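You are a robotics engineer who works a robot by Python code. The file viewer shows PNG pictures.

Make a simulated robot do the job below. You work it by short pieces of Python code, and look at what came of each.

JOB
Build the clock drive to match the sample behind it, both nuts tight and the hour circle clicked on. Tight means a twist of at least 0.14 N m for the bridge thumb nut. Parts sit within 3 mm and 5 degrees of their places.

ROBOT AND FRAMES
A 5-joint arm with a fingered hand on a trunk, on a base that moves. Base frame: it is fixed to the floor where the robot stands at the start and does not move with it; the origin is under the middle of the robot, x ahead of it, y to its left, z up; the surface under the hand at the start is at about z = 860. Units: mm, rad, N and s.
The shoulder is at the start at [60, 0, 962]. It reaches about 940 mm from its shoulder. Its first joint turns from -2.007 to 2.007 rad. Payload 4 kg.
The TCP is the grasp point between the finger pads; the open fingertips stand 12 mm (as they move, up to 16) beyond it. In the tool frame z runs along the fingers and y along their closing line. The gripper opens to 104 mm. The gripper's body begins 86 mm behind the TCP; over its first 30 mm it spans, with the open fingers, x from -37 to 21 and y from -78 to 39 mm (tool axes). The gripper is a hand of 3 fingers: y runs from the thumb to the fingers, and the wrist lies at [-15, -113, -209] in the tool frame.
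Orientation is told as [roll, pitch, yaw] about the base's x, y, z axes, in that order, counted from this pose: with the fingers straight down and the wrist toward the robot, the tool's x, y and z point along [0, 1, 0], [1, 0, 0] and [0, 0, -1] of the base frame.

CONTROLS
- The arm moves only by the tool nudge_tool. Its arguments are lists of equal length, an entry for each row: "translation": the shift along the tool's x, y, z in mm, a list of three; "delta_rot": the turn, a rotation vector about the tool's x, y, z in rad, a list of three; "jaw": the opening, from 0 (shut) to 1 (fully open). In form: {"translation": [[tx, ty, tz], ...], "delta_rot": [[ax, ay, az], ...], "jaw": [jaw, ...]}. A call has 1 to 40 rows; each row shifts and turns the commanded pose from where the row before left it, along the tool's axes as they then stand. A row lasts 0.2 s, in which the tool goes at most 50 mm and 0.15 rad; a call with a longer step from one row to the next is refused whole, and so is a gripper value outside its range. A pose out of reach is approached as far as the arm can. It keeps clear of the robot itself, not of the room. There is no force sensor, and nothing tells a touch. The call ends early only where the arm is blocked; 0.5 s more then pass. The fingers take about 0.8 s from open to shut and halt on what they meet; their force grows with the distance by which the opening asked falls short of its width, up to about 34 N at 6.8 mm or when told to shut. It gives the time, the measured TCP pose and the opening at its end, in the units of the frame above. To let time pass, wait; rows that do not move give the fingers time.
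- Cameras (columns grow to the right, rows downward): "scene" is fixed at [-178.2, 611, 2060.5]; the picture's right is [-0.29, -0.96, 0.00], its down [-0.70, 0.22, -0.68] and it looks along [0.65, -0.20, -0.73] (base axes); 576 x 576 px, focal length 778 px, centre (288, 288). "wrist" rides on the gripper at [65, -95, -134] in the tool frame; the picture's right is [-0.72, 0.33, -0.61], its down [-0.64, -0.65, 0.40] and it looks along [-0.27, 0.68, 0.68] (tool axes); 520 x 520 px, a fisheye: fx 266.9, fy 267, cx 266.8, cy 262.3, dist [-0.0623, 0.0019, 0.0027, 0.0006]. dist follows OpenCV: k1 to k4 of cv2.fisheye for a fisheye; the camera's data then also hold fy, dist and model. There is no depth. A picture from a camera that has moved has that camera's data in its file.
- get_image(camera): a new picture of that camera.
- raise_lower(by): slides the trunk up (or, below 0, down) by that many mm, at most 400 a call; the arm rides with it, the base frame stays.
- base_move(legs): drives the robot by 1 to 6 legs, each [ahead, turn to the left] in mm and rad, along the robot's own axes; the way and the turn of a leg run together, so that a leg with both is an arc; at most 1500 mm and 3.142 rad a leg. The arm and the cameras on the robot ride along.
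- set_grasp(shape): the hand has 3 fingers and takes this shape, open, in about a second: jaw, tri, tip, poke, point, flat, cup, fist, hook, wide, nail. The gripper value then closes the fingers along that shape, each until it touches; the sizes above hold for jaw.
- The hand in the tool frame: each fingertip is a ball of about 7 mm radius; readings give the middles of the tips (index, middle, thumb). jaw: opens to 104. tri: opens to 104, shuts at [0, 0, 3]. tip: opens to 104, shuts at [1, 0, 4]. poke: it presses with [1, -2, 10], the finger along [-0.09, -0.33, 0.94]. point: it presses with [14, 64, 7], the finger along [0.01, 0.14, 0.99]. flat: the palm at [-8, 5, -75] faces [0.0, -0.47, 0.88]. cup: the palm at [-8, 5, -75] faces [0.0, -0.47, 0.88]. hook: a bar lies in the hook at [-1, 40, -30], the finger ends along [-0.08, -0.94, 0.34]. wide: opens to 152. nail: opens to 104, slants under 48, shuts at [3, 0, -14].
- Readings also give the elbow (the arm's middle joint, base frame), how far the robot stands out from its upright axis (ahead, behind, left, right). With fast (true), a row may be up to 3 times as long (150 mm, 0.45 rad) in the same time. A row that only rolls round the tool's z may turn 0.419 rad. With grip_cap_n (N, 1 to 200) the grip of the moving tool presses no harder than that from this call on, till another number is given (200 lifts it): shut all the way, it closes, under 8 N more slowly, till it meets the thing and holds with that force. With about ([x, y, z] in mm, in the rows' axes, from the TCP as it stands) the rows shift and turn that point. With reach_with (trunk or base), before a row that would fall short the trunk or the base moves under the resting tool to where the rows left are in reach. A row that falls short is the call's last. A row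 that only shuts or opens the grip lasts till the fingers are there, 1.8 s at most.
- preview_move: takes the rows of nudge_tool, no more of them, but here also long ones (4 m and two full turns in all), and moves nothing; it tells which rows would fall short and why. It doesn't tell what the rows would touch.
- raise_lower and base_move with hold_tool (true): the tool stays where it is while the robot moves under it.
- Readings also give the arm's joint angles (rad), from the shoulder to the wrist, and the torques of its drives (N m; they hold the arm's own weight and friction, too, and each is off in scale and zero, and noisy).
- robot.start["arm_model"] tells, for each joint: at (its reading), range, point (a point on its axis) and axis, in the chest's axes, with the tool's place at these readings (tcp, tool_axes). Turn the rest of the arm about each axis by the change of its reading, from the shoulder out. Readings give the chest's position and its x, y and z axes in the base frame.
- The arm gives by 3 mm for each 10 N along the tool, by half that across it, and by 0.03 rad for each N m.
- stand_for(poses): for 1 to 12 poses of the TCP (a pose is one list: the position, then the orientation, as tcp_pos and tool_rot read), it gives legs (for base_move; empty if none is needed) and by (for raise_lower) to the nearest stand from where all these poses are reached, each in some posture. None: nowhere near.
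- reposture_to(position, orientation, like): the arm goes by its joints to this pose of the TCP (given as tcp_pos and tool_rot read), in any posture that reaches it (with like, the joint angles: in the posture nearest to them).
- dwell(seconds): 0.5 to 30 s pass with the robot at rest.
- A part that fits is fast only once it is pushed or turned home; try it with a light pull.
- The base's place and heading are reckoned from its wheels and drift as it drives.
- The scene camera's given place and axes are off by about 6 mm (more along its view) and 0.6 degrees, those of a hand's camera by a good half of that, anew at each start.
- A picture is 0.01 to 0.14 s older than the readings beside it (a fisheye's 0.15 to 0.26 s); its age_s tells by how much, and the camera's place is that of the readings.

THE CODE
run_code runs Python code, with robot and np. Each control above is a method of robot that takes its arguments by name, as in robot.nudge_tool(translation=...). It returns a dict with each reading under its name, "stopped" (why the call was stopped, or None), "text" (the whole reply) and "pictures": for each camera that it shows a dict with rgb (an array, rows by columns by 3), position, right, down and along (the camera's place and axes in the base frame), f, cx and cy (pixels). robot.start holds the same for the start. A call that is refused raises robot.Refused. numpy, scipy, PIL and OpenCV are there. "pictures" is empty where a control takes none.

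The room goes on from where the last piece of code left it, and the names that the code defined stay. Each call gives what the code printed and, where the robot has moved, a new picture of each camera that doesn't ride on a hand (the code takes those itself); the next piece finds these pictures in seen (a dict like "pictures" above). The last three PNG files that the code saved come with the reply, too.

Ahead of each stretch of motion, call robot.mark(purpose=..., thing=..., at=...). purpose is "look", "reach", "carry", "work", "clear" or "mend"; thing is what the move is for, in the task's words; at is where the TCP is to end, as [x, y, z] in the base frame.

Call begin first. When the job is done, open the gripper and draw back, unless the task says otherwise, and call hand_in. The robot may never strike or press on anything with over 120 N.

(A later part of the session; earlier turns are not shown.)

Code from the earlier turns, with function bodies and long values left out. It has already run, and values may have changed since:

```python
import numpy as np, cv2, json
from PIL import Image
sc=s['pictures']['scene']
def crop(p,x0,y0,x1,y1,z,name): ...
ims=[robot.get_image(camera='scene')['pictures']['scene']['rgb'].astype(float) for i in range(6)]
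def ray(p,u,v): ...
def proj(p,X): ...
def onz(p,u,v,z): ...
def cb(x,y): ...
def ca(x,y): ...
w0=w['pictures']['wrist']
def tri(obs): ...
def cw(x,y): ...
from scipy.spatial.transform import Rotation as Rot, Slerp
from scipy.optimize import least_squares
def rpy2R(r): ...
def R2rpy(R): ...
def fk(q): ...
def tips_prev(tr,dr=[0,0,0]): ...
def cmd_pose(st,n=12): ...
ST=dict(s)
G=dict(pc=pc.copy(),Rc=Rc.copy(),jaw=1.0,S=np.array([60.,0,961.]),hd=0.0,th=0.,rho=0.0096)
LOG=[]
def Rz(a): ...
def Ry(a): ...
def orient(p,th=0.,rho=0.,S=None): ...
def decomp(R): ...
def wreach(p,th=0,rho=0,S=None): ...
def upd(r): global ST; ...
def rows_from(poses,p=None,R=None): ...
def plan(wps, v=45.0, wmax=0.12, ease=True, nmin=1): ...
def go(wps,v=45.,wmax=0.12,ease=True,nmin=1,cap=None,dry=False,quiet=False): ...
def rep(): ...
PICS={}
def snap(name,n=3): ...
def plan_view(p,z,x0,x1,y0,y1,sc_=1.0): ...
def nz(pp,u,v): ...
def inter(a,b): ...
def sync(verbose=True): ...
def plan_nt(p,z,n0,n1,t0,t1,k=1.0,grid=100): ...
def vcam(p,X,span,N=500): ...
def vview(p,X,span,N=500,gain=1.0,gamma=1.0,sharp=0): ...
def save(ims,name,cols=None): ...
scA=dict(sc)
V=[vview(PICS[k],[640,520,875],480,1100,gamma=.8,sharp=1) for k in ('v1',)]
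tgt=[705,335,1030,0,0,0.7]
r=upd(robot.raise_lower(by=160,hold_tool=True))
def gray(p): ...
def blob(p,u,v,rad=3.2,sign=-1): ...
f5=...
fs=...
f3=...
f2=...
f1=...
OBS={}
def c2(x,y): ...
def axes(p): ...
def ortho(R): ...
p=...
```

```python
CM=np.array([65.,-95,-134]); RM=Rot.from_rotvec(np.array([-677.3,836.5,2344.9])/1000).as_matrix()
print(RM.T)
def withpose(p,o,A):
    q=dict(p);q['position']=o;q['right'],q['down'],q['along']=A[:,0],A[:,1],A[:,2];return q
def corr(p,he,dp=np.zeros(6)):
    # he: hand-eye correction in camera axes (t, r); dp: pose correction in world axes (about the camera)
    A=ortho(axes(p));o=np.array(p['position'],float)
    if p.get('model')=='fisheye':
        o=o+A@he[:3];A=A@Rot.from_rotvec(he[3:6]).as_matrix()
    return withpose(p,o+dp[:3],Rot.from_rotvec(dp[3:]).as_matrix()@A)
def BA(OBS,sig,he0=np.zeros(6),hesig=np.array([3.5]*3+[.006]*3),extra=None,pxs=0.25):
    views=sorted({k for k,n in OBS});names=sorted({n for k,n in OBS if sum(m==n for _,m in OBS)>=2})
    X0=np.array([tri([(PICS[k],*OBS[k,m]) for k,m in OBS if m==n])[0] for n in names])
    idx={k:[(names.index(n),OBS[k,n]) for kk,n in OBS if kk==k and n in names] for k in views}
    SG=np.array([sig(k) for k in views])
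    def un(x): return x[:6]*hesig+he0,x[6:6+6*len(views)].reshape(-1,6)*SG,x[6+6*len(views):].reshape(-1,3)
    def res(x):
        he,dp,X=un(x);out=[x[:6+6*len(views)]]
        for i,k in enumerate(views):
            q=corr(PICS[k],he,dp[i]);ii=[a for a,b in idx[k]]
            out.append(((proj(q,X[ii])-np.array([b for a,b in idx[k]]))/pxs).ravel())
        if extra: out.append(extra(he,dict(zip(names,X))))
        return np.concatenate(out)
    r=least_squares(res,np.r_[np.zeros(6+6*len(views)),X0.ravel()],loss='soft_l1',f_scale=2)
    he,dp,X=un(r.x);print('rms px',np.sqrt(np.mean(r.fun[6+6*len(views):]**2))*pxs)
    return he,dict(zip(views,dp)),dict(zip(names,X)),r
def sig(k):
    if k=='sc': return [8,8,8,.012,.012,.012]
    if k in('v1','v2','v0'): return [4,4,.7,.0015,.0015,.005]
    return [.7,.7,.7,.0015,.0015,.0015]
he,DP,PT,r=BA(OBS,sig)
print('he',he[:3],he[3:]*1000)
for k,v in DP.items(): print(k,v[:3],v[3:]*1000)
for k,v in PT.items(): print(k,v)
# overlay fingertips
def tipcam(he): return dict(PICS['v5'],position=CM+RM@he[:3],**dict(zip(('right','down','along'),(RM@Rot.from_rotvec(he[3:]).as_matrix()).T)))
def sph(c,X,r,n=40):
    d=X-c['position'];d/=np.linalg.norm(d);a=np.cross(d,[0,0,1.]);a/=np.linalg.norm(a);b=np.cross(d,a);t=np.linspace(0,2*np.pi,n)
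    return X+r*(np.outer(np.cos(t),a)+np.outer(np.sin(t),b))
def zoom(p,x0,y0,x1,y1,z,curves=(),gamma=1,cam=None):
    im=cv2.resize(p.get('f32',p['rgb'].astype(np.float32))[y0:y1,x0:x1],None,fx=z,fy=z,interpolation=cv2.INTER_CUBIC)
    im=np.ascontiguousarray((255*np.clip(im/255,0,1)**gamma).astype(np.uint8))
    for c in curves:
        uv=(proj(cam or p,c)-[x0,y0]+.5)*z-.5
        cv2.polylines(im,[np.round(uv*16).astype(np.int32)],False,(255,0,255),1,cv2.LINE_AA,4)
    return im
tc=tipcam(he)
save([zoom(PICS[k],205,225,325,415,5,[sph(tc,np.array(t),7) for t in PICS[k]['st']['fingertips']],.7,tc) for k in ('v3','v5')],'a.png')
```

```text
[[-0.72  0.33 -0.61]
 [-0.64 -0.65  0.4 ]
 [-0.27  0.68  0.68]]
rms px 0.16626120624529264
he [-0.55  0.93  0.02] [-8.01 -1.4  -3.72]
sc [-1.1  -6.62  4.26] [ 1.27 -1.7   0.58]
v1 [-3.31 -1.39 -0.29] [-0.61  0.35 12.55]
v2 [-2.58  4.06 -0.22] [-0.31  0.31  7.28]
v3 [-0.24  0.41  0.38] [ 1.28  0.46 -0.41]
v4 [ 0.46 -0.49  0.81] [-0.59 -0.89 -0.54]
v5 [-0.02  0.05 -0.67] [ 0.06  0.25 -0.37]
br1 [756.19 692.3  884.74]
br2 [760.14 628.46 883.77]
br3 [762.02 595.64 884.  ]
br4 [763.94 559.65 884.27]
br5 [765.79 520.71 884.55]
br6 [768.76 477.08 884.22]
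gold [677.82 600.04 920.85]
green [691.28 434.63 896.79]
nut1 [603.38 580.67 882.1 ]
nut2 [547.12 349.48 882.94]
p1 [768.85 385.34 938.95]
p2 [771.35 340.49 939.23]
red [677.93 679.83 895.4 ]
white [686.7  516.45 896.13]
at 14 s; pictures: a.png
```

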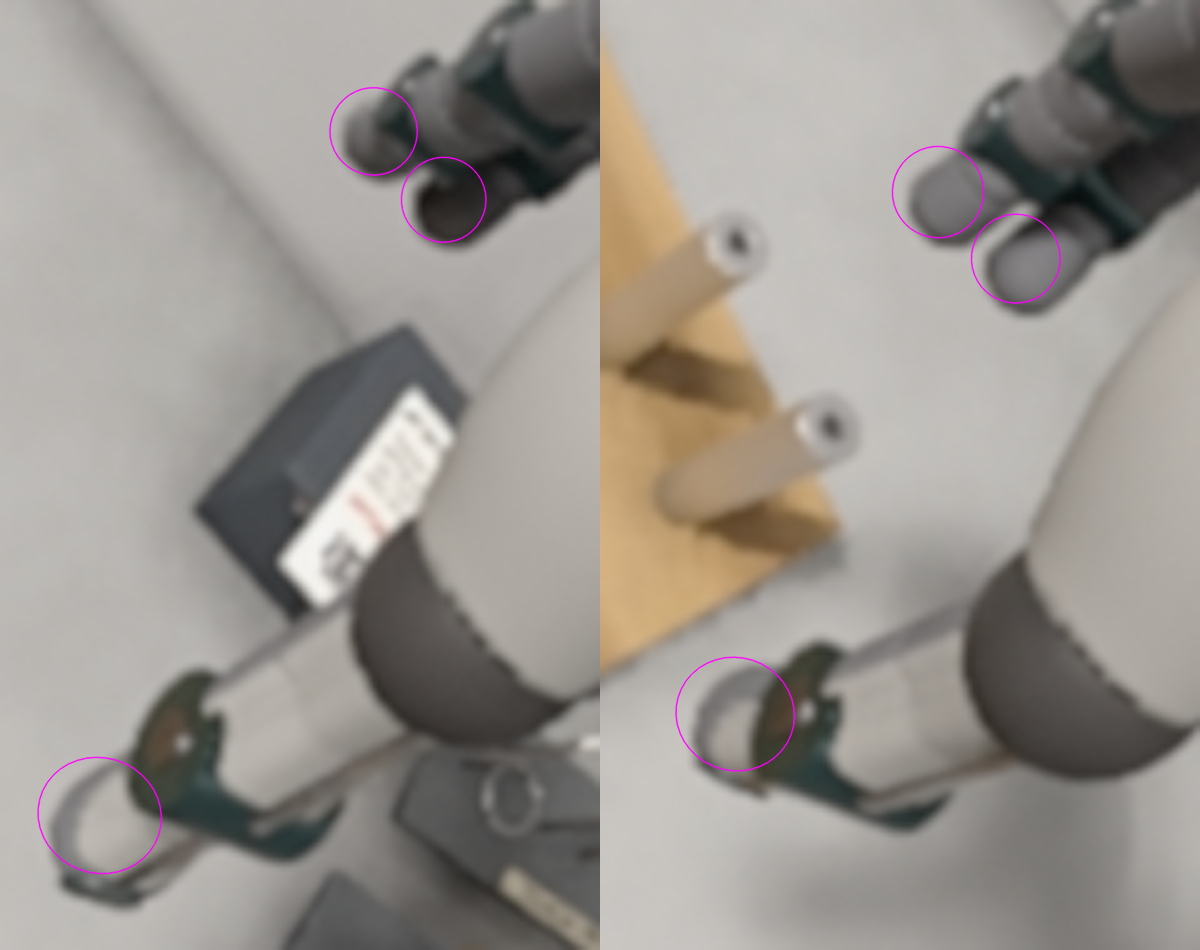

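```python
from scipy.ndimage import map_coordinates, gaussian_filter
def z2p(x,y): return np.array([205+(x+.5)/5-.5,225+(y+.5)/5-.5])
TIPOBS=[(PICS['v5']['st']['fingertips'][i],z2p(x-600,y)) for i,(x,y) in enumerate([(946,207),(1025,277),(742,728)])]+[(PICS['v3']['st']['fingertips'][i],z2p(x,y)) for i,(x,y) in enumerate([(380,145),(453,212),(100,832)])]
def tipres(he,X=None):
    tc=tipcam(he);return np.concatenate([(proj(tc,np.array(t))-uv)/0.8 for t,uv in TIPOBS])
he,DP,PT,r=BA(OBS,sig,extra=tipres)
print('he',he[:3],he[3:]*1000,tipres(he)*.8)
for k,v in DP.items(): print(k,v[:3],v[3:]*1000)
for k,v in PT.items(): print(k,v)
def cam(k): return corr(PICS[k],he,DP.get(k,np.zeros(6)))
def frame(ax):
    ax=np.array(ax,float);ax/=np.linalg.norm(ax);a=np.array([1.,0,0])-ax*ax[0];a/=np.linalg.norm(a);return a,np.cross(ax,a),ax
def cyl_edges(o,c,ax,r,z0,z1,parts='tbs',n=36,hole=None):
    a,b,ax=frame(ax);c=np.array(c,float);d=o-(c+ax*(z0+z1)/2);da,db=d@a,d@b;D=np.hypot(da,db);ph=np.arctan2(db,da);al=np.arccos(min(.999,r/max(D,1e-6)))
    def ring(rr,z,t): return c+ax*z+rr*(np.outer(np.cos(t),a)+np.outer(np.sin(t),b))
    out=[]
    if 't' in parts: out.append(ring(r,z1,np.linspace(0,2*np.pi,n)))
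    if 'T' in parts: out.append(ring(r,z1,ph+np.linspace(al,2*np.pi-al,n//2)))
    if 'b' in parts: out.append(ring(r,z0,ph+np.linspace(-al,al,n//2)))
    if 's' in parts:
        for sg in(-1,1):
            e=ring(r,0,np.array([ph+sg*al]))[0];out.append(e+np.outer(np.linspace(z0+.08*(z1-z0),z1-.08*(z1-z0),12),ax))
    if hole: out.append(ring(hole,z1,np.linspace(0,2*np.pi,16)))
    return out
def hidden(o,P,cyls,eps=.25):
    h=np.zeros(len(P),bool)
    for c,ax,r,z0,z1 in cyls:
        a,b,ax=frame(ax);M=np.array([a,b,ax]);p=(P-c)@M.T;d=(o-P)@M.T;r=r-eps
        A=d[:,0]**2+d[:,1]**2;B=p[:,0]*d[:,0]+p[:,1]*d[:,1];C=p[:,0]**2+p[:,1]**2-r*r;ds=B*B-A*C
        sq=np.sqrt(np.maximum(ds,0));t0=(-B-sq)/A;t1=(-B+sq)/A
        u0=(z0+eps-p[:,2])/d[:,2];u1=(z1-eps-p[:,2])/d[:,2]
        lo=np.maximum(np.maximum(t0,np.minimum(u0,u1)),0);hi=np.minimum(np.minimum(t1,np.maximum(u0,u1)),1)
        h|=(ds>0)&(hi>lo)
    return h
def stack(c,tiers,ax=(0,0,1)):
    # tiers: (r,z0,z1,parts,hole)
    return [(np.array(c,float),ax,t[0],t[1],t[2],t[3] if len(t)>3 else 'tbs',t[4] if len(t)>4 else None) for t in tiers]
def model_pts(c,M):
    o=c['position'];cur=[]
    for m in M:
        if isinstance(m,np.ndarray): cur.append(m)
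        else: cur+=cyl_edges(o,*m[:5],parts=m[5],hole=m[6])
    return cur
def measure(c,M,rng=2.5,occ=None,thr=2.0):
    cur=model_pts(c,M);P=np.vstack(cur);UV=[proj(c,x) for x in cur]
    Tn=np.vstack([np.gradient(u,axis=0) for u in UV]);sp=np.linalg.norm(Tn,axis=1);Tn/=sp[:,None]+1e-9;N=np.c_[-Tn[:,1],Tn[:,0]];uv=np.vstack(UV)
    vis=~hidden(c['position'],P,[m[:5] for m in M if not isinstance(m,np.ndarray)])
    if occ is not None: vis&=~occ(c,P,uv)
    img=c.get('f32',c['rgb'].astype(np.float32));H,W=img.shape[:2]
    vis&=(uv[:,0]>4)&(uv[:,0]<W-5)&(uv[:,1]>4)&(uv[:,1]<H-5)
    if c.get('model'): vis&=np.hypot(uv[:,0]-c['cx'],uv[:,1]-c['cy'])<272
    ss=np.arange(-rng-1,rng+1.01,.25)
    prof=0
    for t in(-.7,0,.7):
        Q=(uv[:,None]+ss[None,:,None]*N[:,None]+t*Tn[:,None]).astype(np.float32)
        prof=prof+cv2.remap(img,Q[...,0],Q[...,1],cv2.INTER_LANCZOS4)/3
    g=np.linalg.norm(prof[:,4:]-prof[:,:-4],axis=2);s2=ss[2:-2]
    pk=(g[:,1:-1]>=g[:,:-2])&(g[:,1:-1]>=g[:,2:]);score=np.where(pk,np.sqrt(g[:,1:-1])*np.exp(-.5*(s2[1:-1]/(rng*.8))**2),0)
    j=score.argmax(1)+1;i=np.arange(len(j));a,b,cc=g[i,j-1],g[i,j],g[i,j+1]
    off=s2[j]+.25*np.clip(.5*(a-cc)/(a-2*b+cc-1e-9),-1,1)
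    ok=vis&(score.max(1)>0)&(b>thr)
    wt=ok*np.sqrt(np.minimum(b/15,1))*np.sqrt(np.minimum(sp/1.5,1))
    return uv+off[:,None]*N,N,wt,vis
def fit(model,x0,cams,prior=None,rngs=(3,2.2,1.6,1.3),occ=None,fs=0.3):
    x=np.array(x0,float);x0=x.copy()
    getc=cams if callable(cams) else (lambda x:cams)
    for rg in rngs:
        ms=[measure(c,model(x),rg,occ) for c in getc(x)]
        def res(x):
            M=model(x);out=[((proj(c,np.vstack(model_pts(c,M)))-q)*N).sum(1)*w for c,(q,N,w,v) in zip(getc(x),ms)]
            if prior is not None: out.append((x-x0)/np.array(prior)*0.3)
            return np.concatenate(out)
        r=least_squares(res,x,loss='cauchy',f_scale=fs*max(1,rg/1.3),x_scale='jac',max_nfev=25);x=r.x
    n=sum((m[2]>0).sum() for m in ms);rms=np.sqrt((np.minimum(r.fun**2,1)).sum()/max(n,1))
    sd=np.sqrt(np.diag(np.linalg.pinv(r.jac.T@r.jac)))*max(rms,.15)
    return x,sd,rms,n
def show(c,M,X,span,N=400,gamma=.7,occ=None,sharp=.7,draw=True):
    v=vview(c,X,span,N,gamma=gamma,sharp=sharp);im=np.ascontiguousarray(v['rgb'])
    if draw:
      for cu in model_pts(c,M):
        h=hidden(c['position'],cu,[m[:5] for m in M if not isinstance(m,np.ndarray)])
        if occ is not None: h|=occ(c,cu,proj(c,cu))
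        for q in proj(v,cu[~h]): cv2.circle(im,tuple(np.round(q*16).astype(int)),14,(255,0,255),-1,cv2.LINE_AA,4)
    return im
ZB=870.
CS=[cam(k) for k in('v5','v3','v2','v1','sc')]
for n,(x,y) in dict(s2=(206,720),s3=(60,613),s4=(34,443),s5=(38,410),motor=(349,675),dial=(154,537)).items():
    q=dict(s2=(905,384),s3=(799,521),s4=(601,570),s5=(507,638),motor=(858,243),dial=(690,448))[n]
    PT[n]=tri([(CS[0],*c2(x,y)),(CS[-1],*cb(*q))])[0];print(n,PT[n])
print(tri([(CS[0],*c2(122,858)),(CS[-1],*cb(1079,551)),(CS[3],*c2(178,568))]),tri([(CS[0],*c2(314,238)),(CS[-1],*cb(30,312)),(CS[3],*c2(218,221))]))
save([show(c,[],PT['motor']-[0,0,10],60,draw=False) for c in CS]+[show(CS[0],[],PT['white']-[0,0,10],70,draw=False)],'a.png',3)
```

```text
rms px 0.16526898995644032
he [-1.1  -0.57  0.54] [-4.57 -4.51 -7.94] [-0.16 -0.17 -0.45 -0.83 -0.27  0.48  0.19  0.   -0.45  0.31  0.96 -0.02]
sc [-1.73 -7.71  4.41] [ 0.1  -1.05  5.94]
v1 [-2.75 -2.23 -0.26] [-0.66  0.26 12.48]
v2 [-2.07  4.13 -0.24] [-0.38  0.29  7.26]
v3 [-0.18  0.45  0.36] [ 1.32  0.4  -0.48]
v4 [ 0.42 -0.5   0.82] [-0.54 -0.85 -0.58]
v5 [-0.07  0.04 -0.65] [ 0.1   0.3  -0.41]
br1 [753.98 694.8  884.64]
br2 [758.32 631.   883.68]
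br3 [760.4  598.2  883.91]
br4 [762.53 562.24 884.2 ]
br5 [764.61 523.32 884.48]
br6 [767.84 479.72 884.18]
gold [676.27 602.19 920.72]
green [690.7  436.85 896.71]
nut1 [601.92 582.36 882.02]
nut2 [547.09 350.84 882.91]
p1 [768.56 388.04 938.86]
p2 [771.33 343.22 939.14]
red [675.85 681.92 895.3 ]
white [685.63 518.63 896.03]
s2 [609.11 351.1  897.44]
s3 [547.42 418.44 905.35]
s4 [542.76 507.83 913.9 ]
s5 [539.76 551.77 883.72]
motor [694.04 348.18 896.08]
dial [611.99 452.04 884.68]
(array([523.5 , 296.96, 863.72]), [0.33, 1.44, 1.23]) (array([791.47, 732.49, 865.11]), [1.89, 0.24, 2.06])
at 14 s; pictures: a.png
```

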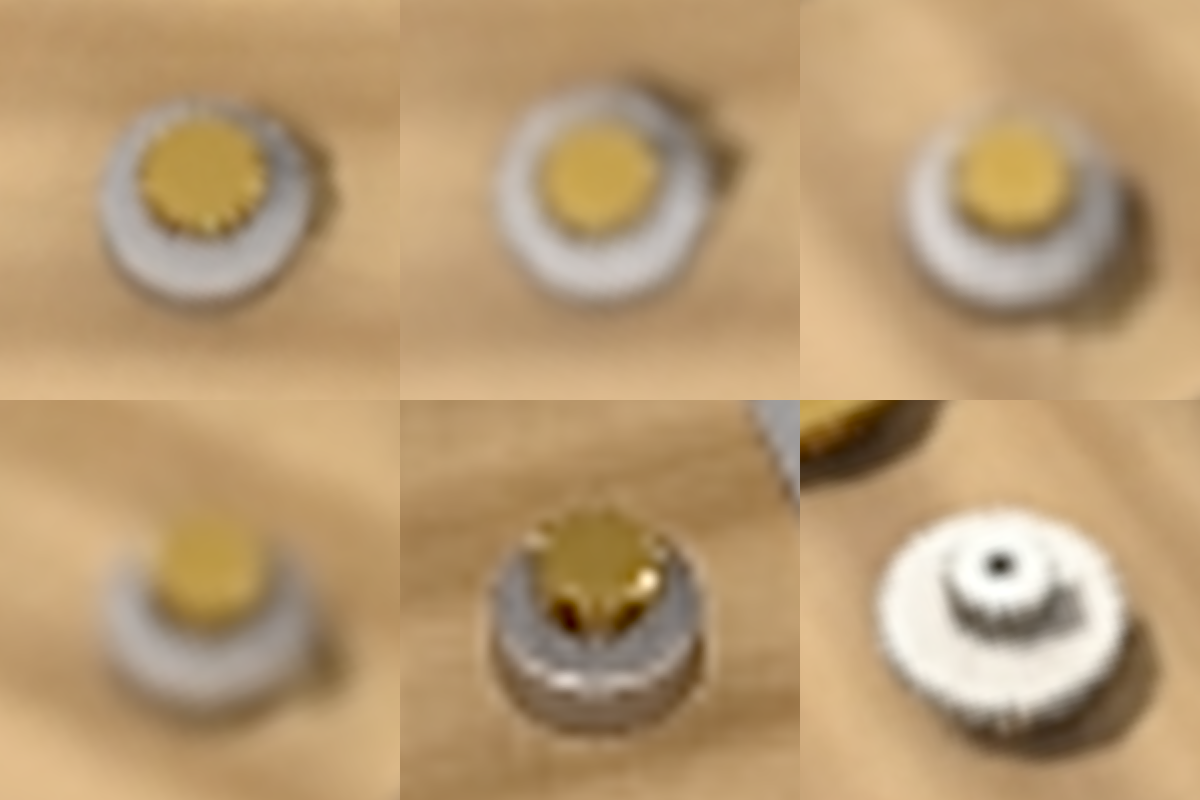

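```python
PT['s1']=np.r_[onz(CS[0],*c2(141,288),884)];PT['s6']=onz(CS[-1],*cb(190,712),905);PT['s7']=onz(CS[-1],*cb(172,674),897)
FIT={};out=[]
for n in ['s1','s2','s3','s4','s5','s6','s7','p1','p2','nut1','nut2']:
    r0=dict(s=6,p=8,n=12)[n[0]]
    m=lambda x:stack([x[0],x[1],0],[(x[2],x[3],x[4],'Tbs' if n[0]=='s' else 'tbs')])
    x,sd,rms,k=fit(m,[*PT[n][:2],r0,867.5,PT[n][2]],CS,rngs=(2,1.6,1.3));FIT[n]=x
    print(n,x,'L %.1f'%(x[4]-x[3]),sd,'%.2f'%rms,k)
    out+=[show(c,m(x),[x[0],x[1],(x[3]+x[4])/2],70,200) for c in (CS[0],CS[-1])]
save(out,'a.png',6)
```

```text
s1 [616.35 647.16   6.12 869.49 883.14] L 13.6 [0.06 0.11 0.06 0.21 0.19] 0.15 259
s2 [610.02 350.88   6.52 870.93 893.41] L 22.5 [0.05 0.05 0.04 0.34 0.25] 0.16 300
s3 [547.09 418.73   6.44 870.03 903.94] L 33.9 [0.05 0.06 0.05 0.3  0.27] 0.19 300
s4 [541.53 508.41   6.24 869.27 914.23] L 45.0 [0.06 0.1  0.06 0.3  0.27] 0.24 239
s5 [538.73 553.17   6.29 869.37 883.65] L 14.3 [0.06 0.08 0.06 0.25 0.19] 0.16 240
s6 [530.14 687.83   6.31 869.76 903.16] L 33.4 [0.13 0.11 0.09 0.31 0.46] 0.22 191
s7 [556.44 693.48   6.05 869.36 893.07] L 23.7 [0.1  0.19 0.11 0.35 0.29] 0.24 239
p1 [768.4  387.72   7.96 869.71 938.69] L 69.0 [0.19 0.08 0.06 0.38 0.3 ] 0.31 362
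p2 [770.56 343.08   8.03 870.97 939.5 ] L 68.5 [0.16 0.05 0.05 0.33 0.24] 0.28 370
nut1 [602.57 582.42  10.68 867.24 881.43] L 14.2 [0.18 0.2  0.11 0.8  0.31] 0.41 376
nut2 [546.82 350.79  10.55 874.27 882.81] L 8.5 [0.06 0.05 0.04 0.36 0.21] 0.25 388
at 14 s; pictures: a.png
```

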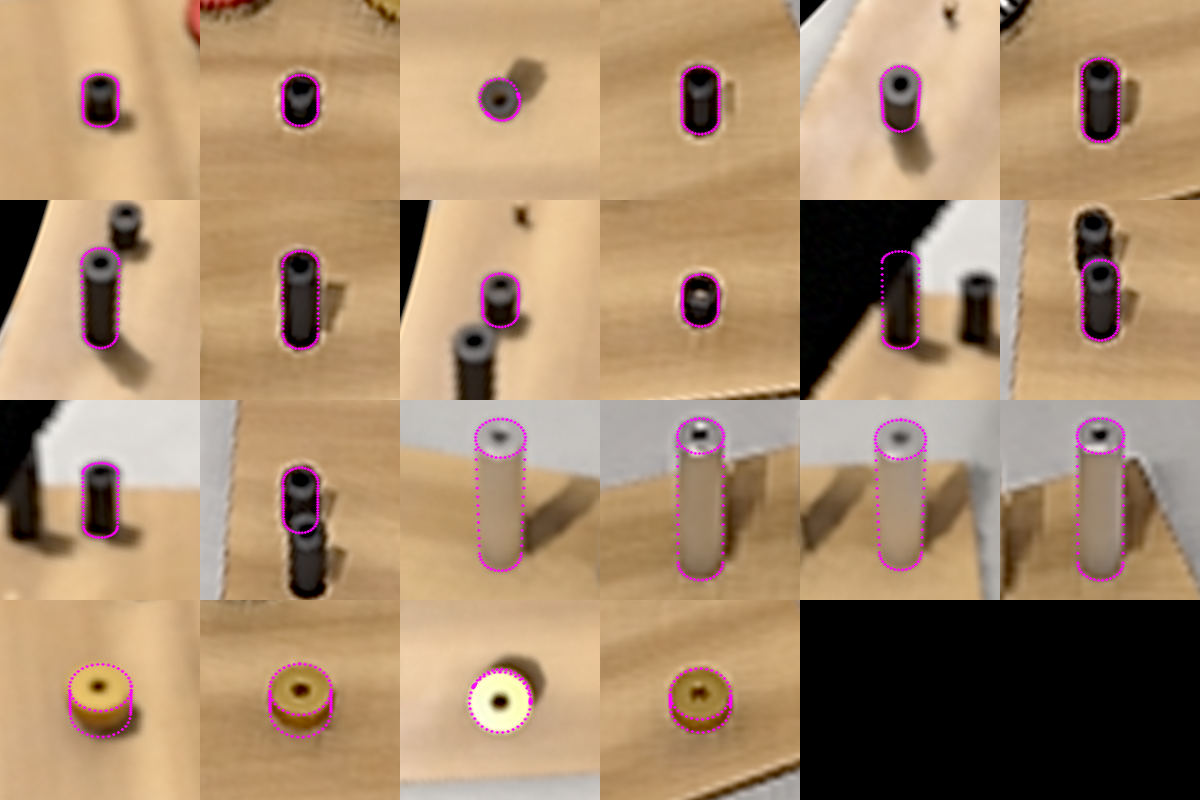

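```python
out=[]
for n,rw,rp in [('white',23,9.5),('red',26.5,9.5),('green',29,9.5),('motor',16,9.5)]:
    m=lambda x:stack([x[0],x[1],0],[(x[2],x[3],x[4]),(x[5],x[4],x[6])])
    x,sd,rms,k=fit(m,[*PT[n][:2],rw,876 if n!='motor' else 872,884,rp,896],CS,rngs=(2,1.6,1.3));FIT[n]=x
    print(n,x,sd,'%.2f'%rms,k)
    out+=[show(c,m(x),[x[0],x[1],885],80,300) for c in (CS[0],CS[-1])]
n='gold';m=lambda x:stack([x[0],x[1],0],[(x[2],x[3],x[4]),(x[5],x[4],x[6]),(x[7],x[6],x[8])])
x,sd,rms,k=fit(m,[*PT[n][:2],32,876,884,8,900,6,921],CS,rngs=(2,1.6,1.3));FIT[n]=x;print(n,x,sd,rms)
out+=[show(c,m(x),[x[0],x[1],890],80,300) for c in (CS[0],CS[-1])]
n='dial';m=lambda x:stack([x[0],x[1],0],[(x[2],x[3],x[4])])
x,sd,rms,k=fit(m,[*PT[n][:2],25,876,885],CS,rngs=(2,1.6,1.3));FIT[n]=x;print(n,x,sd,rms)
out+=[show(c,m(x),[x[0],x[1],880],80,300) for c in (CS[0],CS[-1])]
save(out,'a.png',4)
save([show(CS[0],[],X,90,500,draw=False) for X in (PT['gold']-[0,0,25],PT['red']-[0,0,10],PT['br5'],PT['dial'])],'b.png',2)
```

```text
white [685.6  518.09  21.06 870.88 884.79   9.59 898.15] [0.13 0.14 0.08 0.5  0.28 0.12 0.38] 0.40 742
red [675.76 682.02  23.96 869.3  883.27   9.23 895.59] [0.14 0.18 0.11 0.44 0.24 0.14 0.31] 0.38 744
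green [690.1  436.59  27.   879.48 884.6    8.14 895.39] [0.15 0.12 0.09 0.55 0.31 0.11 0.4 ] 0.37 771
motor [695.81 348.1   15.83 870.21 883.88   8.43 893.1 ] [0.14 0.07 0.07 0.38 0.39 0.08 0.4 ] 0.35 768
gold [676.58 602.42  30.2  869.93 884.14   8.73 899.58   4.96 922.43] [0.11 0.13 0.12 0.44 0.24 0.1  0.28 0.14 0.3 ] 0.36879058116201496
dial [611.58 452.57  24.38 877.99 887.1 ] [0.12 0.13 0.09 0.41 0.32] 0.3821589837574651
at 14 s; pictures: a.png, b.png
```

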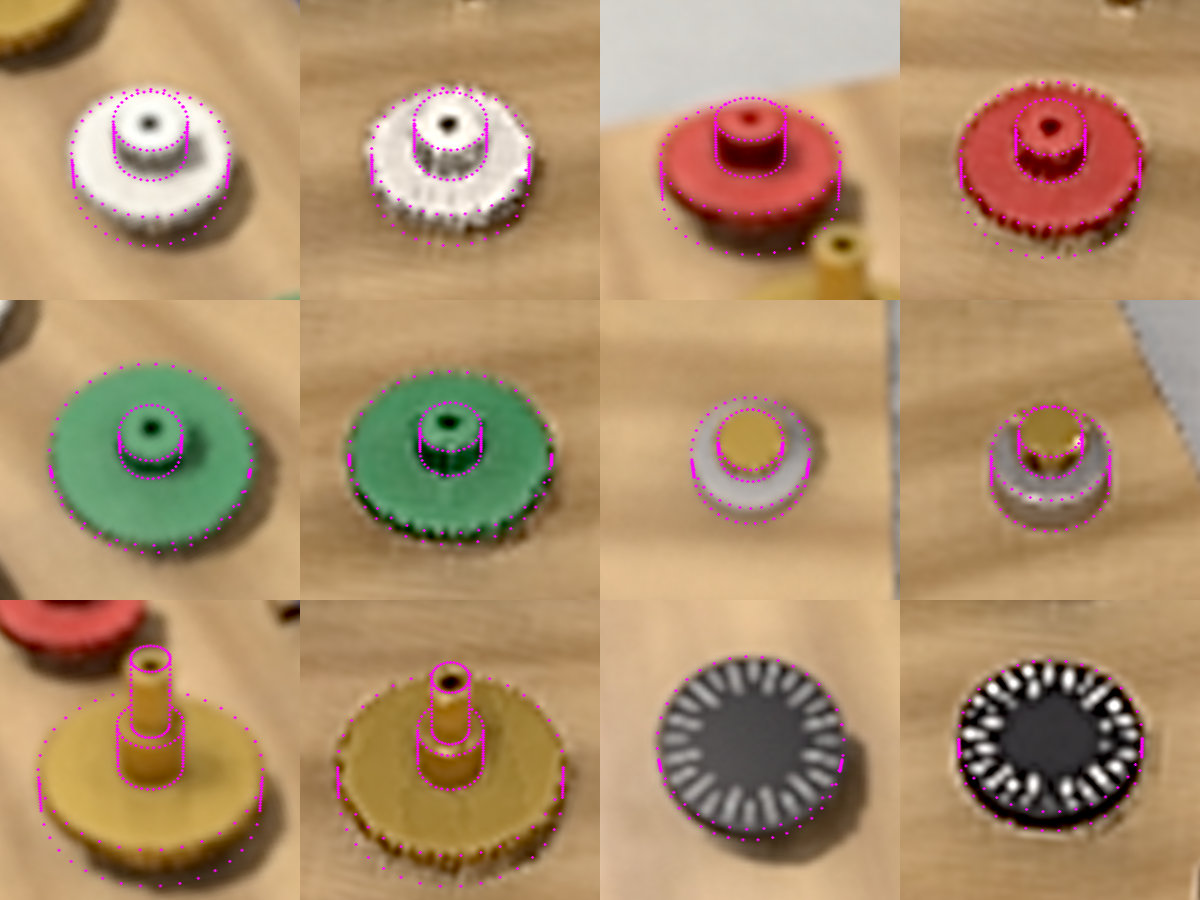

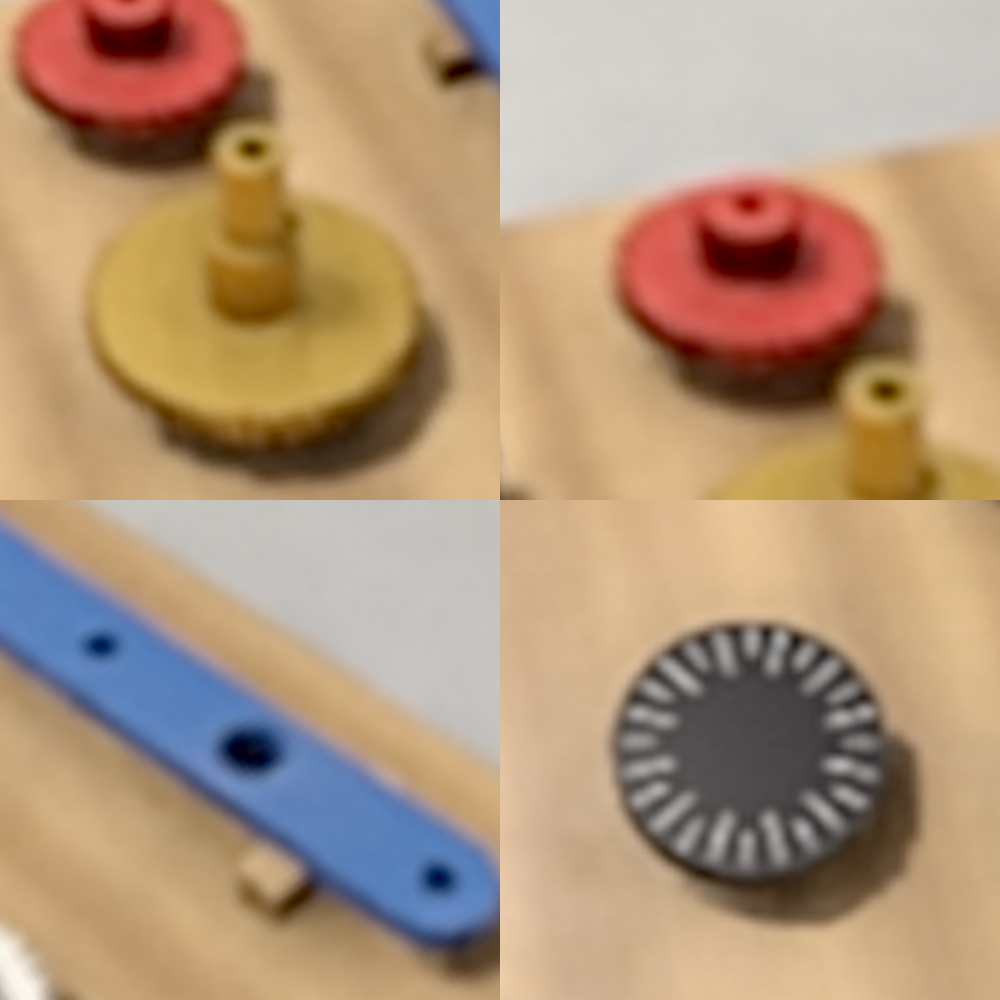

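```python
def tcp_of(c,true=True):
    # tool pose from a (corrected) camera
    A=axes(c);o=np.array(c['position'],float)
    Rm=RM@Rot.from_rotvec(he[3:]).as_matrix() if true else RM; Cm=CM+RM@he[:3] if true else CM
    R=ortho(A@Rm.T);return o-R@Cm,R
tc=tipcam(he)
for x,y in [(620,446),(575,482),(700,410),(447,740),(530,780),(600,760)]:
    o,d=ray(tc,*c2(x,y));print((x,y),o+d*((8 if y<600 else -3)-o[0])/d[0])
def at(P,off=(-2,0,4),th=0,rho=0):
    # TCP so that tool point off lies at P
    p=np.array(P,float)
    for i in range(3): p=np.array(P)-orient(p,th,rho)@np.array(off,float)
    return p
tgt=at([695.8,348.1,915])
robot.mark(purpose='reach',thing='motor',at=at([695.8,348.1,880]).tolist())
r=go([[*tgt,0,0,0.5]],v=35)
p=snap('m1');print(tcp_of(p,False)[0]-G['pc']);crop(p,0,0,520,520,2,'a.png')
```

```text
(620, 446) [  8.    73.44 -27.7 ]
(575, 482) [ 8.   68.05 -3.61]
(700, 410) [  8.    58.46 -69.56]
(447, 740) [ -3.   -39.79  24.31]
(530, 780) [ -3.   -56.4  -30.23]
(600, 760) [ -3.   -52.59 -52.24]
t 15.2 tcp [694.1, 350.8, 917.1] err [-0.5  1.1 -1.9] rot err [ 2.  0. -4.] w 52.4 chest z 1135.0 tq [0.73, -17.7, -0.34, -4.47, -0.12, -0.75, -0.02]
[-0.25 -0.44 -2.06]
at 15 s; pictures: scene, a.png
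```

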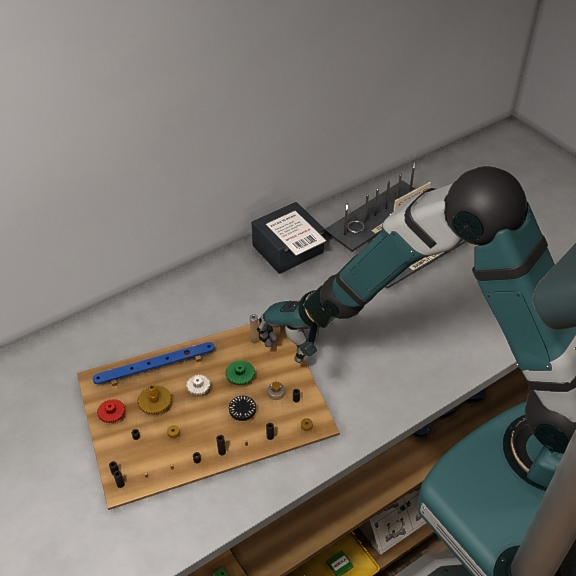

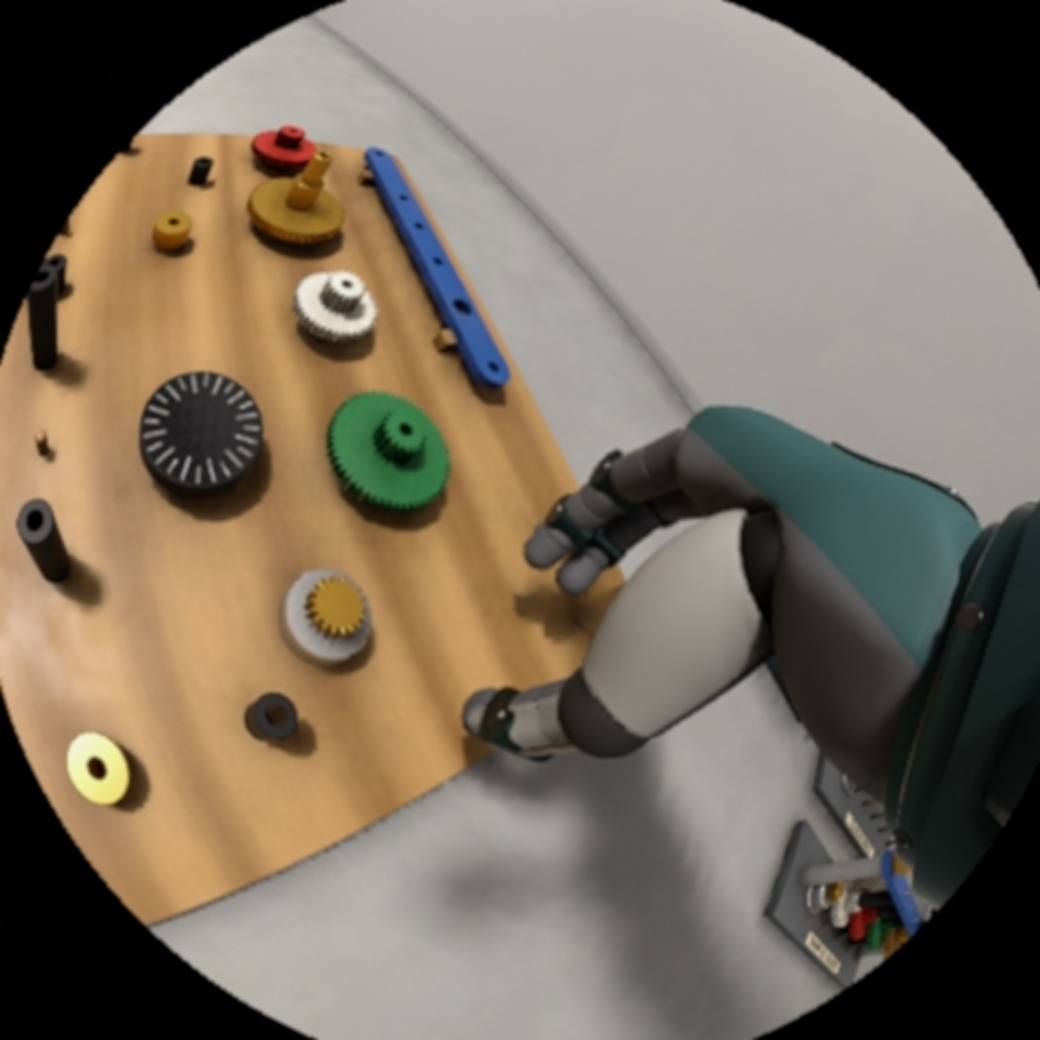

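```python
sc3=seen['scene']
save([zoom(sc,230,290,340,420,5),zoom(sc3,230,290,340,420,5)],'a.png')
c=cam('m1')
M=stack([*FIT['p1'][:2],0],[(8,870,939)])+stack([*FIT['p2'][:2],0],[(8,870,939)])+stack([*FIT['motor'][:2],0],[(16,870,884)])
save([zoom(c,120,200,400,400,4,model_pts(c,M))],'b.png')
print(LOG[-1])
```

```text
{'stopped': None, 'time_s': 15.2, 'tcp_pos': [694.1, 350.8, 917.1], 'tool_rot': [0.002, -0.001, 0.619], 'gripper_width': 52.4, 'shape': 'jaw', 'fingertips': [[5.5, 32.9, 3.7], [-11.1, 34.1, 4.3], [0.3, -33.2, 3.0]], 'joint angles': [-0.319, 0.466, 0.0, 2.189, 0.0, -0.159, 0.005], 'joint torques': [0.73, -17.7, -0.34, -4.47, -0.12, -0.75, -0.02], 'elbow': [452.4, 153.7, 1422.2], "joints allow a turn about the tool's z of": [0.0, 0.0], 'trunk travel left (down, up)': [-650.0, 340.0], 'robot x, y, heading': [239.3, 29.5, 0.305], 'stands out': [598.0, 286.0, 326.0, 326.0], 'chest position': [241.9, 29.0, 1135.0], 'chest axes': [[0.9543, 0.2989, 0.0], [-0.2989, 0.9543, -0.0001], [-0.0001, 0.0001, 1.0]]}
at 15 s; pictures: a.png, b.png
```

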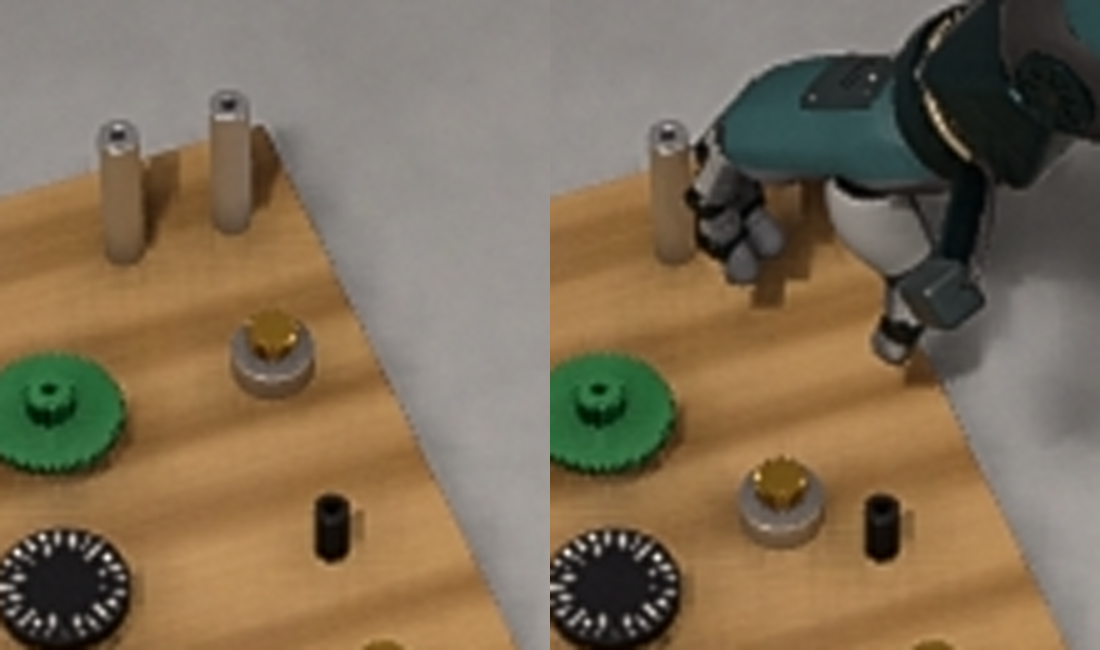

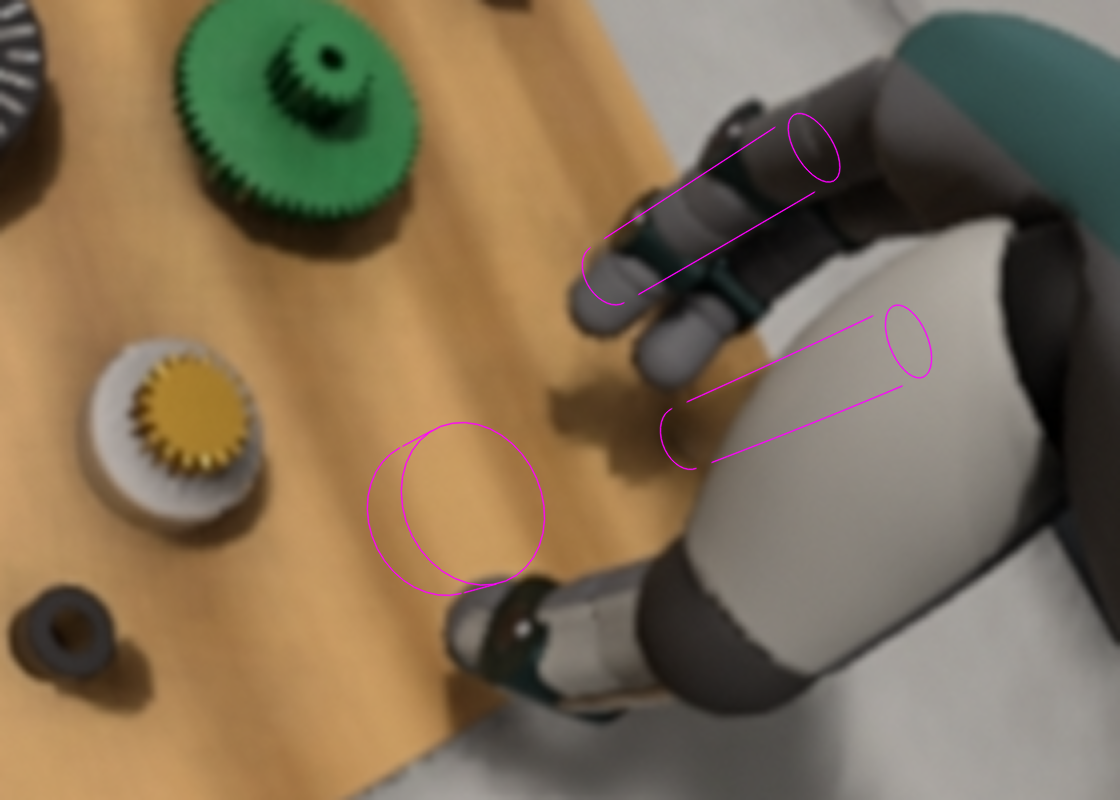

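```python
PICS['sc3']=dict(sc3);DP['sc3']=DP['sc']
def addobs(k,names,rad=None,shift=(0,0)):
    c=cam(k)
    for n in names:
        uv=proj(c,PT[n])+shift;d=np.linalg.norm(PT[n]-c['position'])
        if np.hypot(uv[0]-c['cx'],uv[1]-c['cy'])>255 or min(uv)<8 or max(uv)>511: continue
        rr=np.clip((5.5 if n!='br5' else 8)*267/d,2.2,8) if rad is None else rad
        b=blob(PICS[k],*uv,rad=rr)
        if b is not None: OBS[k,n]=b;print(n,(b-uv).round(1),end='; ')
HN=['br2','br3','br4','br5','br6','gold','white','green','nut1','nut2']
addobs('m1',HN)
he,DP_,PT_,r=BA(OBS,sig,extra=tipres);DP.update(DP_);PT.update(PT_);DP['sc3']=DP['sc']
print('he',he[:3],he[3:]*1000,DP['m1'])
c=cam('m1');cs=cam('sc3')
X=tri([(c,*c2(336,606)),(cs,230+(781-550+.5)/5-.5,290+(478+.5)/5-.5)]);print(X)
m=lambda x:stack([x[0],x[1],0],[(x[2],x[3],x[4]),(x[5],x[4],x[6],'t')])
x,sd,rms,k=fit(m,[*X[0][:2],16,870,884,9,895],[c,cs],rngs=(2,1.6,1.3));FIT['motor']=x;print(x,sd,rms)
tp,tR=tcp_of(c);print('true tcp',tp)
def T2W(P): return tp+np.array(P)@tR.T
grid=[T2W(np.c_[np.zeros(20),np.full(20,y),np.linspace(-100,10,20)]) for y in range(-80,81,20)]+[T2W(np.c_[np.zeros(20),np.linspace(-80,80,20),np.full(20,z)]) for z in range(-100,11,20)]
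tips=[sph(cs,T2W(t),7) for t in ST['fingertips']]
save([zoom(cs,245,290,335,380,11,grid+tips,.7)],'a.png')
save([show(q,m(x),[x[0],x[1],885],90,500) for q in(c,cs)],'b.png')
```

```text
br2 [ 0.9 -0.3]; br3 [ 1.  -0.2]; br4 [ 0.9 -0.4]; br5 [ 1.2 -0.3]; br6 [ 1.2 -0.6]; white [ 1.7 -0.7]; green [ 2.1 -0.5]; nut1 [ 0.9 -0.7]; nut2 [1.6 0.6]; rms px 0.15984605885318012
he [-1.5  -0.54  0.55] [-4.48 -2.46 -8.87] [-0.55  0.14 -0.39 -0.    0.   -0.  ]
(array([648.46, 379.2 , 877.08]), [1.61, 1.61])
[647.96 379.03  16.4  871.57 886.27   8.4  893.5 ] [0.41 0.18 0.12 1.28 0.92 0.15 0.97] 0.46395534350969814
true tcp [693.8  349.3  916.53]
at 15 s; pictures: a.png, b.png
```

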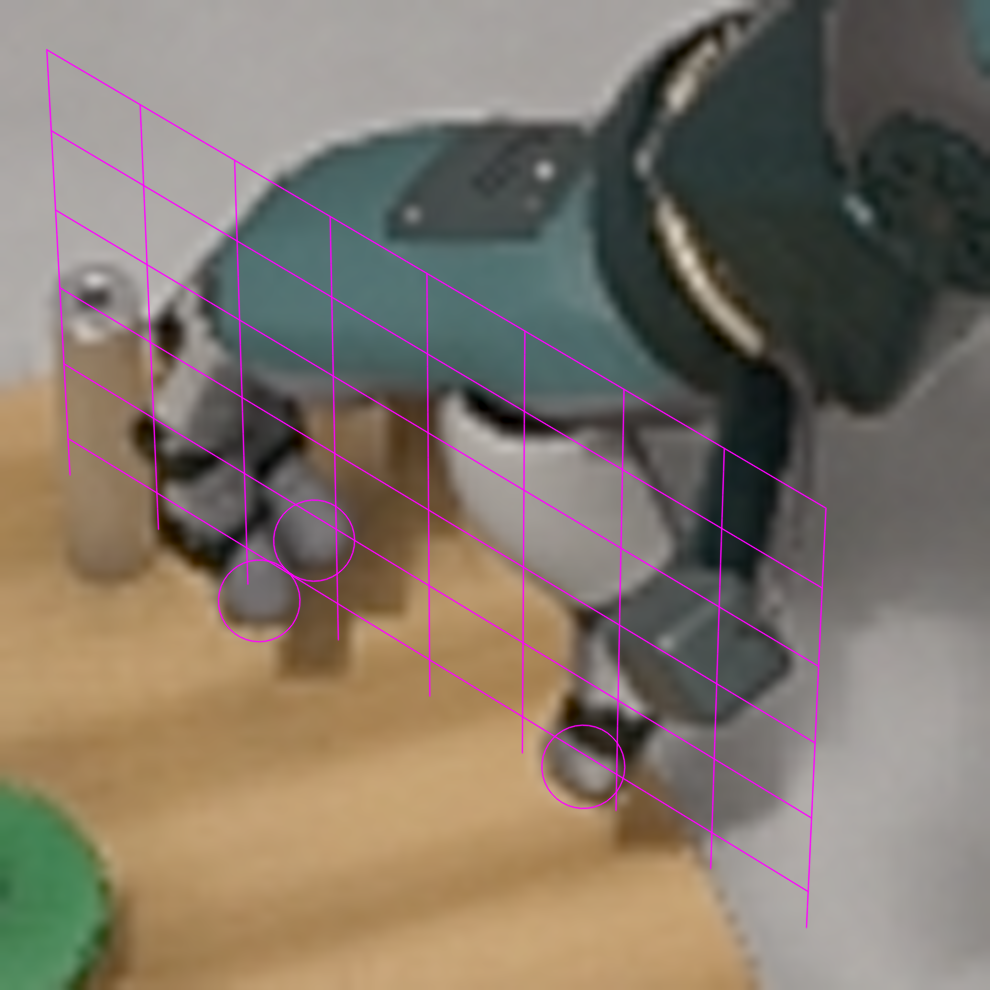

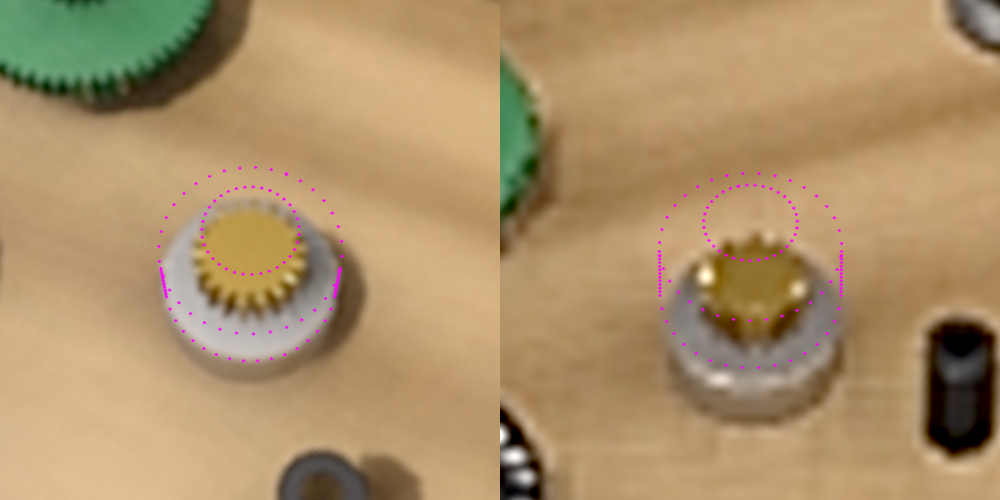

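```python
ZB=869.5
X=onz(c,*c2(336,606),895);print(X)
m=lambda x:stack([x[0],x[1],0],[(x[2],ZB,x[3]),(x[4],x[3],x[5],'t')])
x,sd,rms,k=fit(m,[*X[:2],16,883.5,9,895],[c,cs],rngs=(3,2,1.6,1.3),prior=[5,5,.5,1,1,1]);MOT=x;print(x,sd,rms)
m2=lambda x:stack([x[0],x[1],0],[(x[2],ZB,x[3],'tbs',3.)])
y,sd,rms,k=fit(m2,[*FIT['s2'][:2],6.3,893.5],[c,cam('v5'),cs],rngs=(2,1.6,1.3));print(y)
save([show(q,m(x)+m2(y),[x[0]-10,x[1]-10,885],110,500) for q in(c,cs)],'b.png')
R=orient(at([x[0],x[1],880]))
for n in ('s2','dial','green'): print(n,R.T@np.r_[FIT[n][:2]-x[:2],0])
```

```text
[642.49 376.89 895.  ]
[643.94 377.26  15.7  883.22   8.8  892.2 ] [0.17 0.1  0.09 0.47 0.1  0.48] 0.4603472197690679
[610.77 350.6    6.75 894.92]
s2 [  3.24 -42.85   0.  ]
dial [77.53 26.61  0.  ]
green [12.95 74.05  0.  ]
at 15 s; pictures: b.png
```

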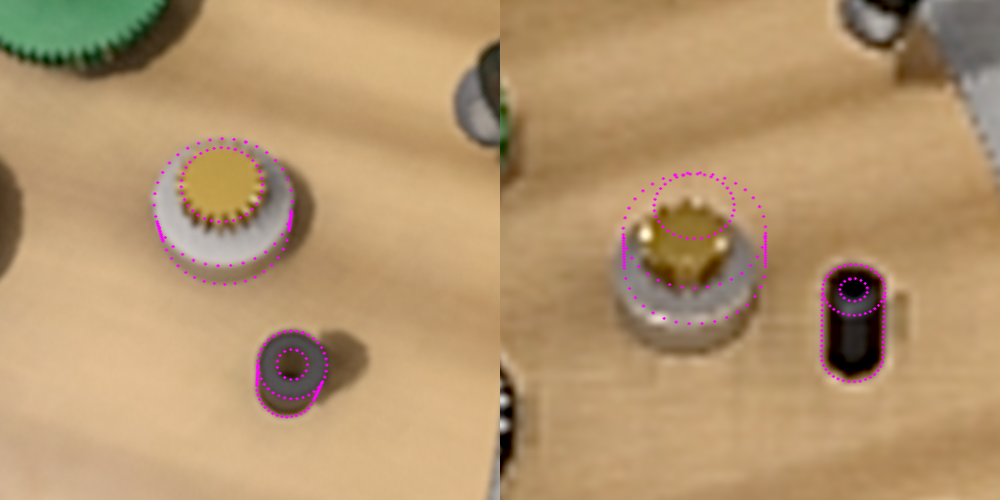

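```python
def snapsc(name,n=3):
    ps=[robot.get_image(camera='scene')['pictures']['scene'] for i in range(n)]
    p=dict(ps[-1]); p['f32']=np.mean([q['rgb'].astype(np.float32) for q in ps],0); p['rgb']=p['f32'].round().astype(np.uint8)
    PICS[name]=p;DP[name]=DP['sc'];return cam(name)
p=snap('m2');cs=snapsc('sc4');DP['m2']=DP['m1'];c=cam('m2')
print(p['age_s'],cs['age_s'],p['position']-PICS['m1']['position'])
save([show(q,m(x)+m2(y),[x[0]-10,x[1]-10,885],130,500) for q in(c,cs)],'b.png')
```

```text
0.241 0.039 [0. 0. 0.]
at 15 s; pictures: b.png
```

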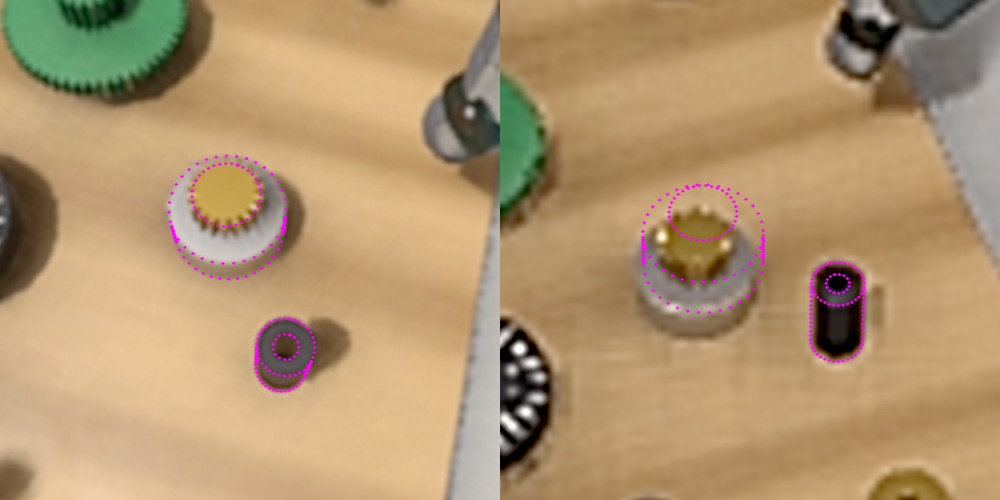

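```python
r=upd(robot.dwell(seconds=0.5));rep()
p=snap('m2');cs=snapsc('sc4');DP['m2']=DP['m1'].copy();c=cam('m2')
print(p['age_s'],cs['age_s'],p['position']-PICS['m1']['position'])
addobs('m2',HN)
save([show(q,m(x)+m2(y),[x[0]-10,x[1]-10,885],130,500) for q in(c,cs)],'b.png')
```

```text
t 15.8 tcp [694.3, 350.8, 917.3] err [-0.3  1.1 -1.7] rot err [ 3.  2. -5.] w 52.5 chest z 1135.0 tq [0.86, -17.29, -0.27, -4.27, -0.11, -0.84, -0.07]
0.249 0.048 [0.1 0.  0.2]
br2 [-0.5  0.3]; br3 [-0.5  0.3]; br4 [-0.5  0.5]; br5 [-0.5  0.4]; br6 [-0.4  0.3]; white [-0.4  0.4]; green [-0.5  0.5]; nut1 [-0.5  0.5]; nut2 [-0.   0.3];
at 16 s; pictures: scene, b.png
```

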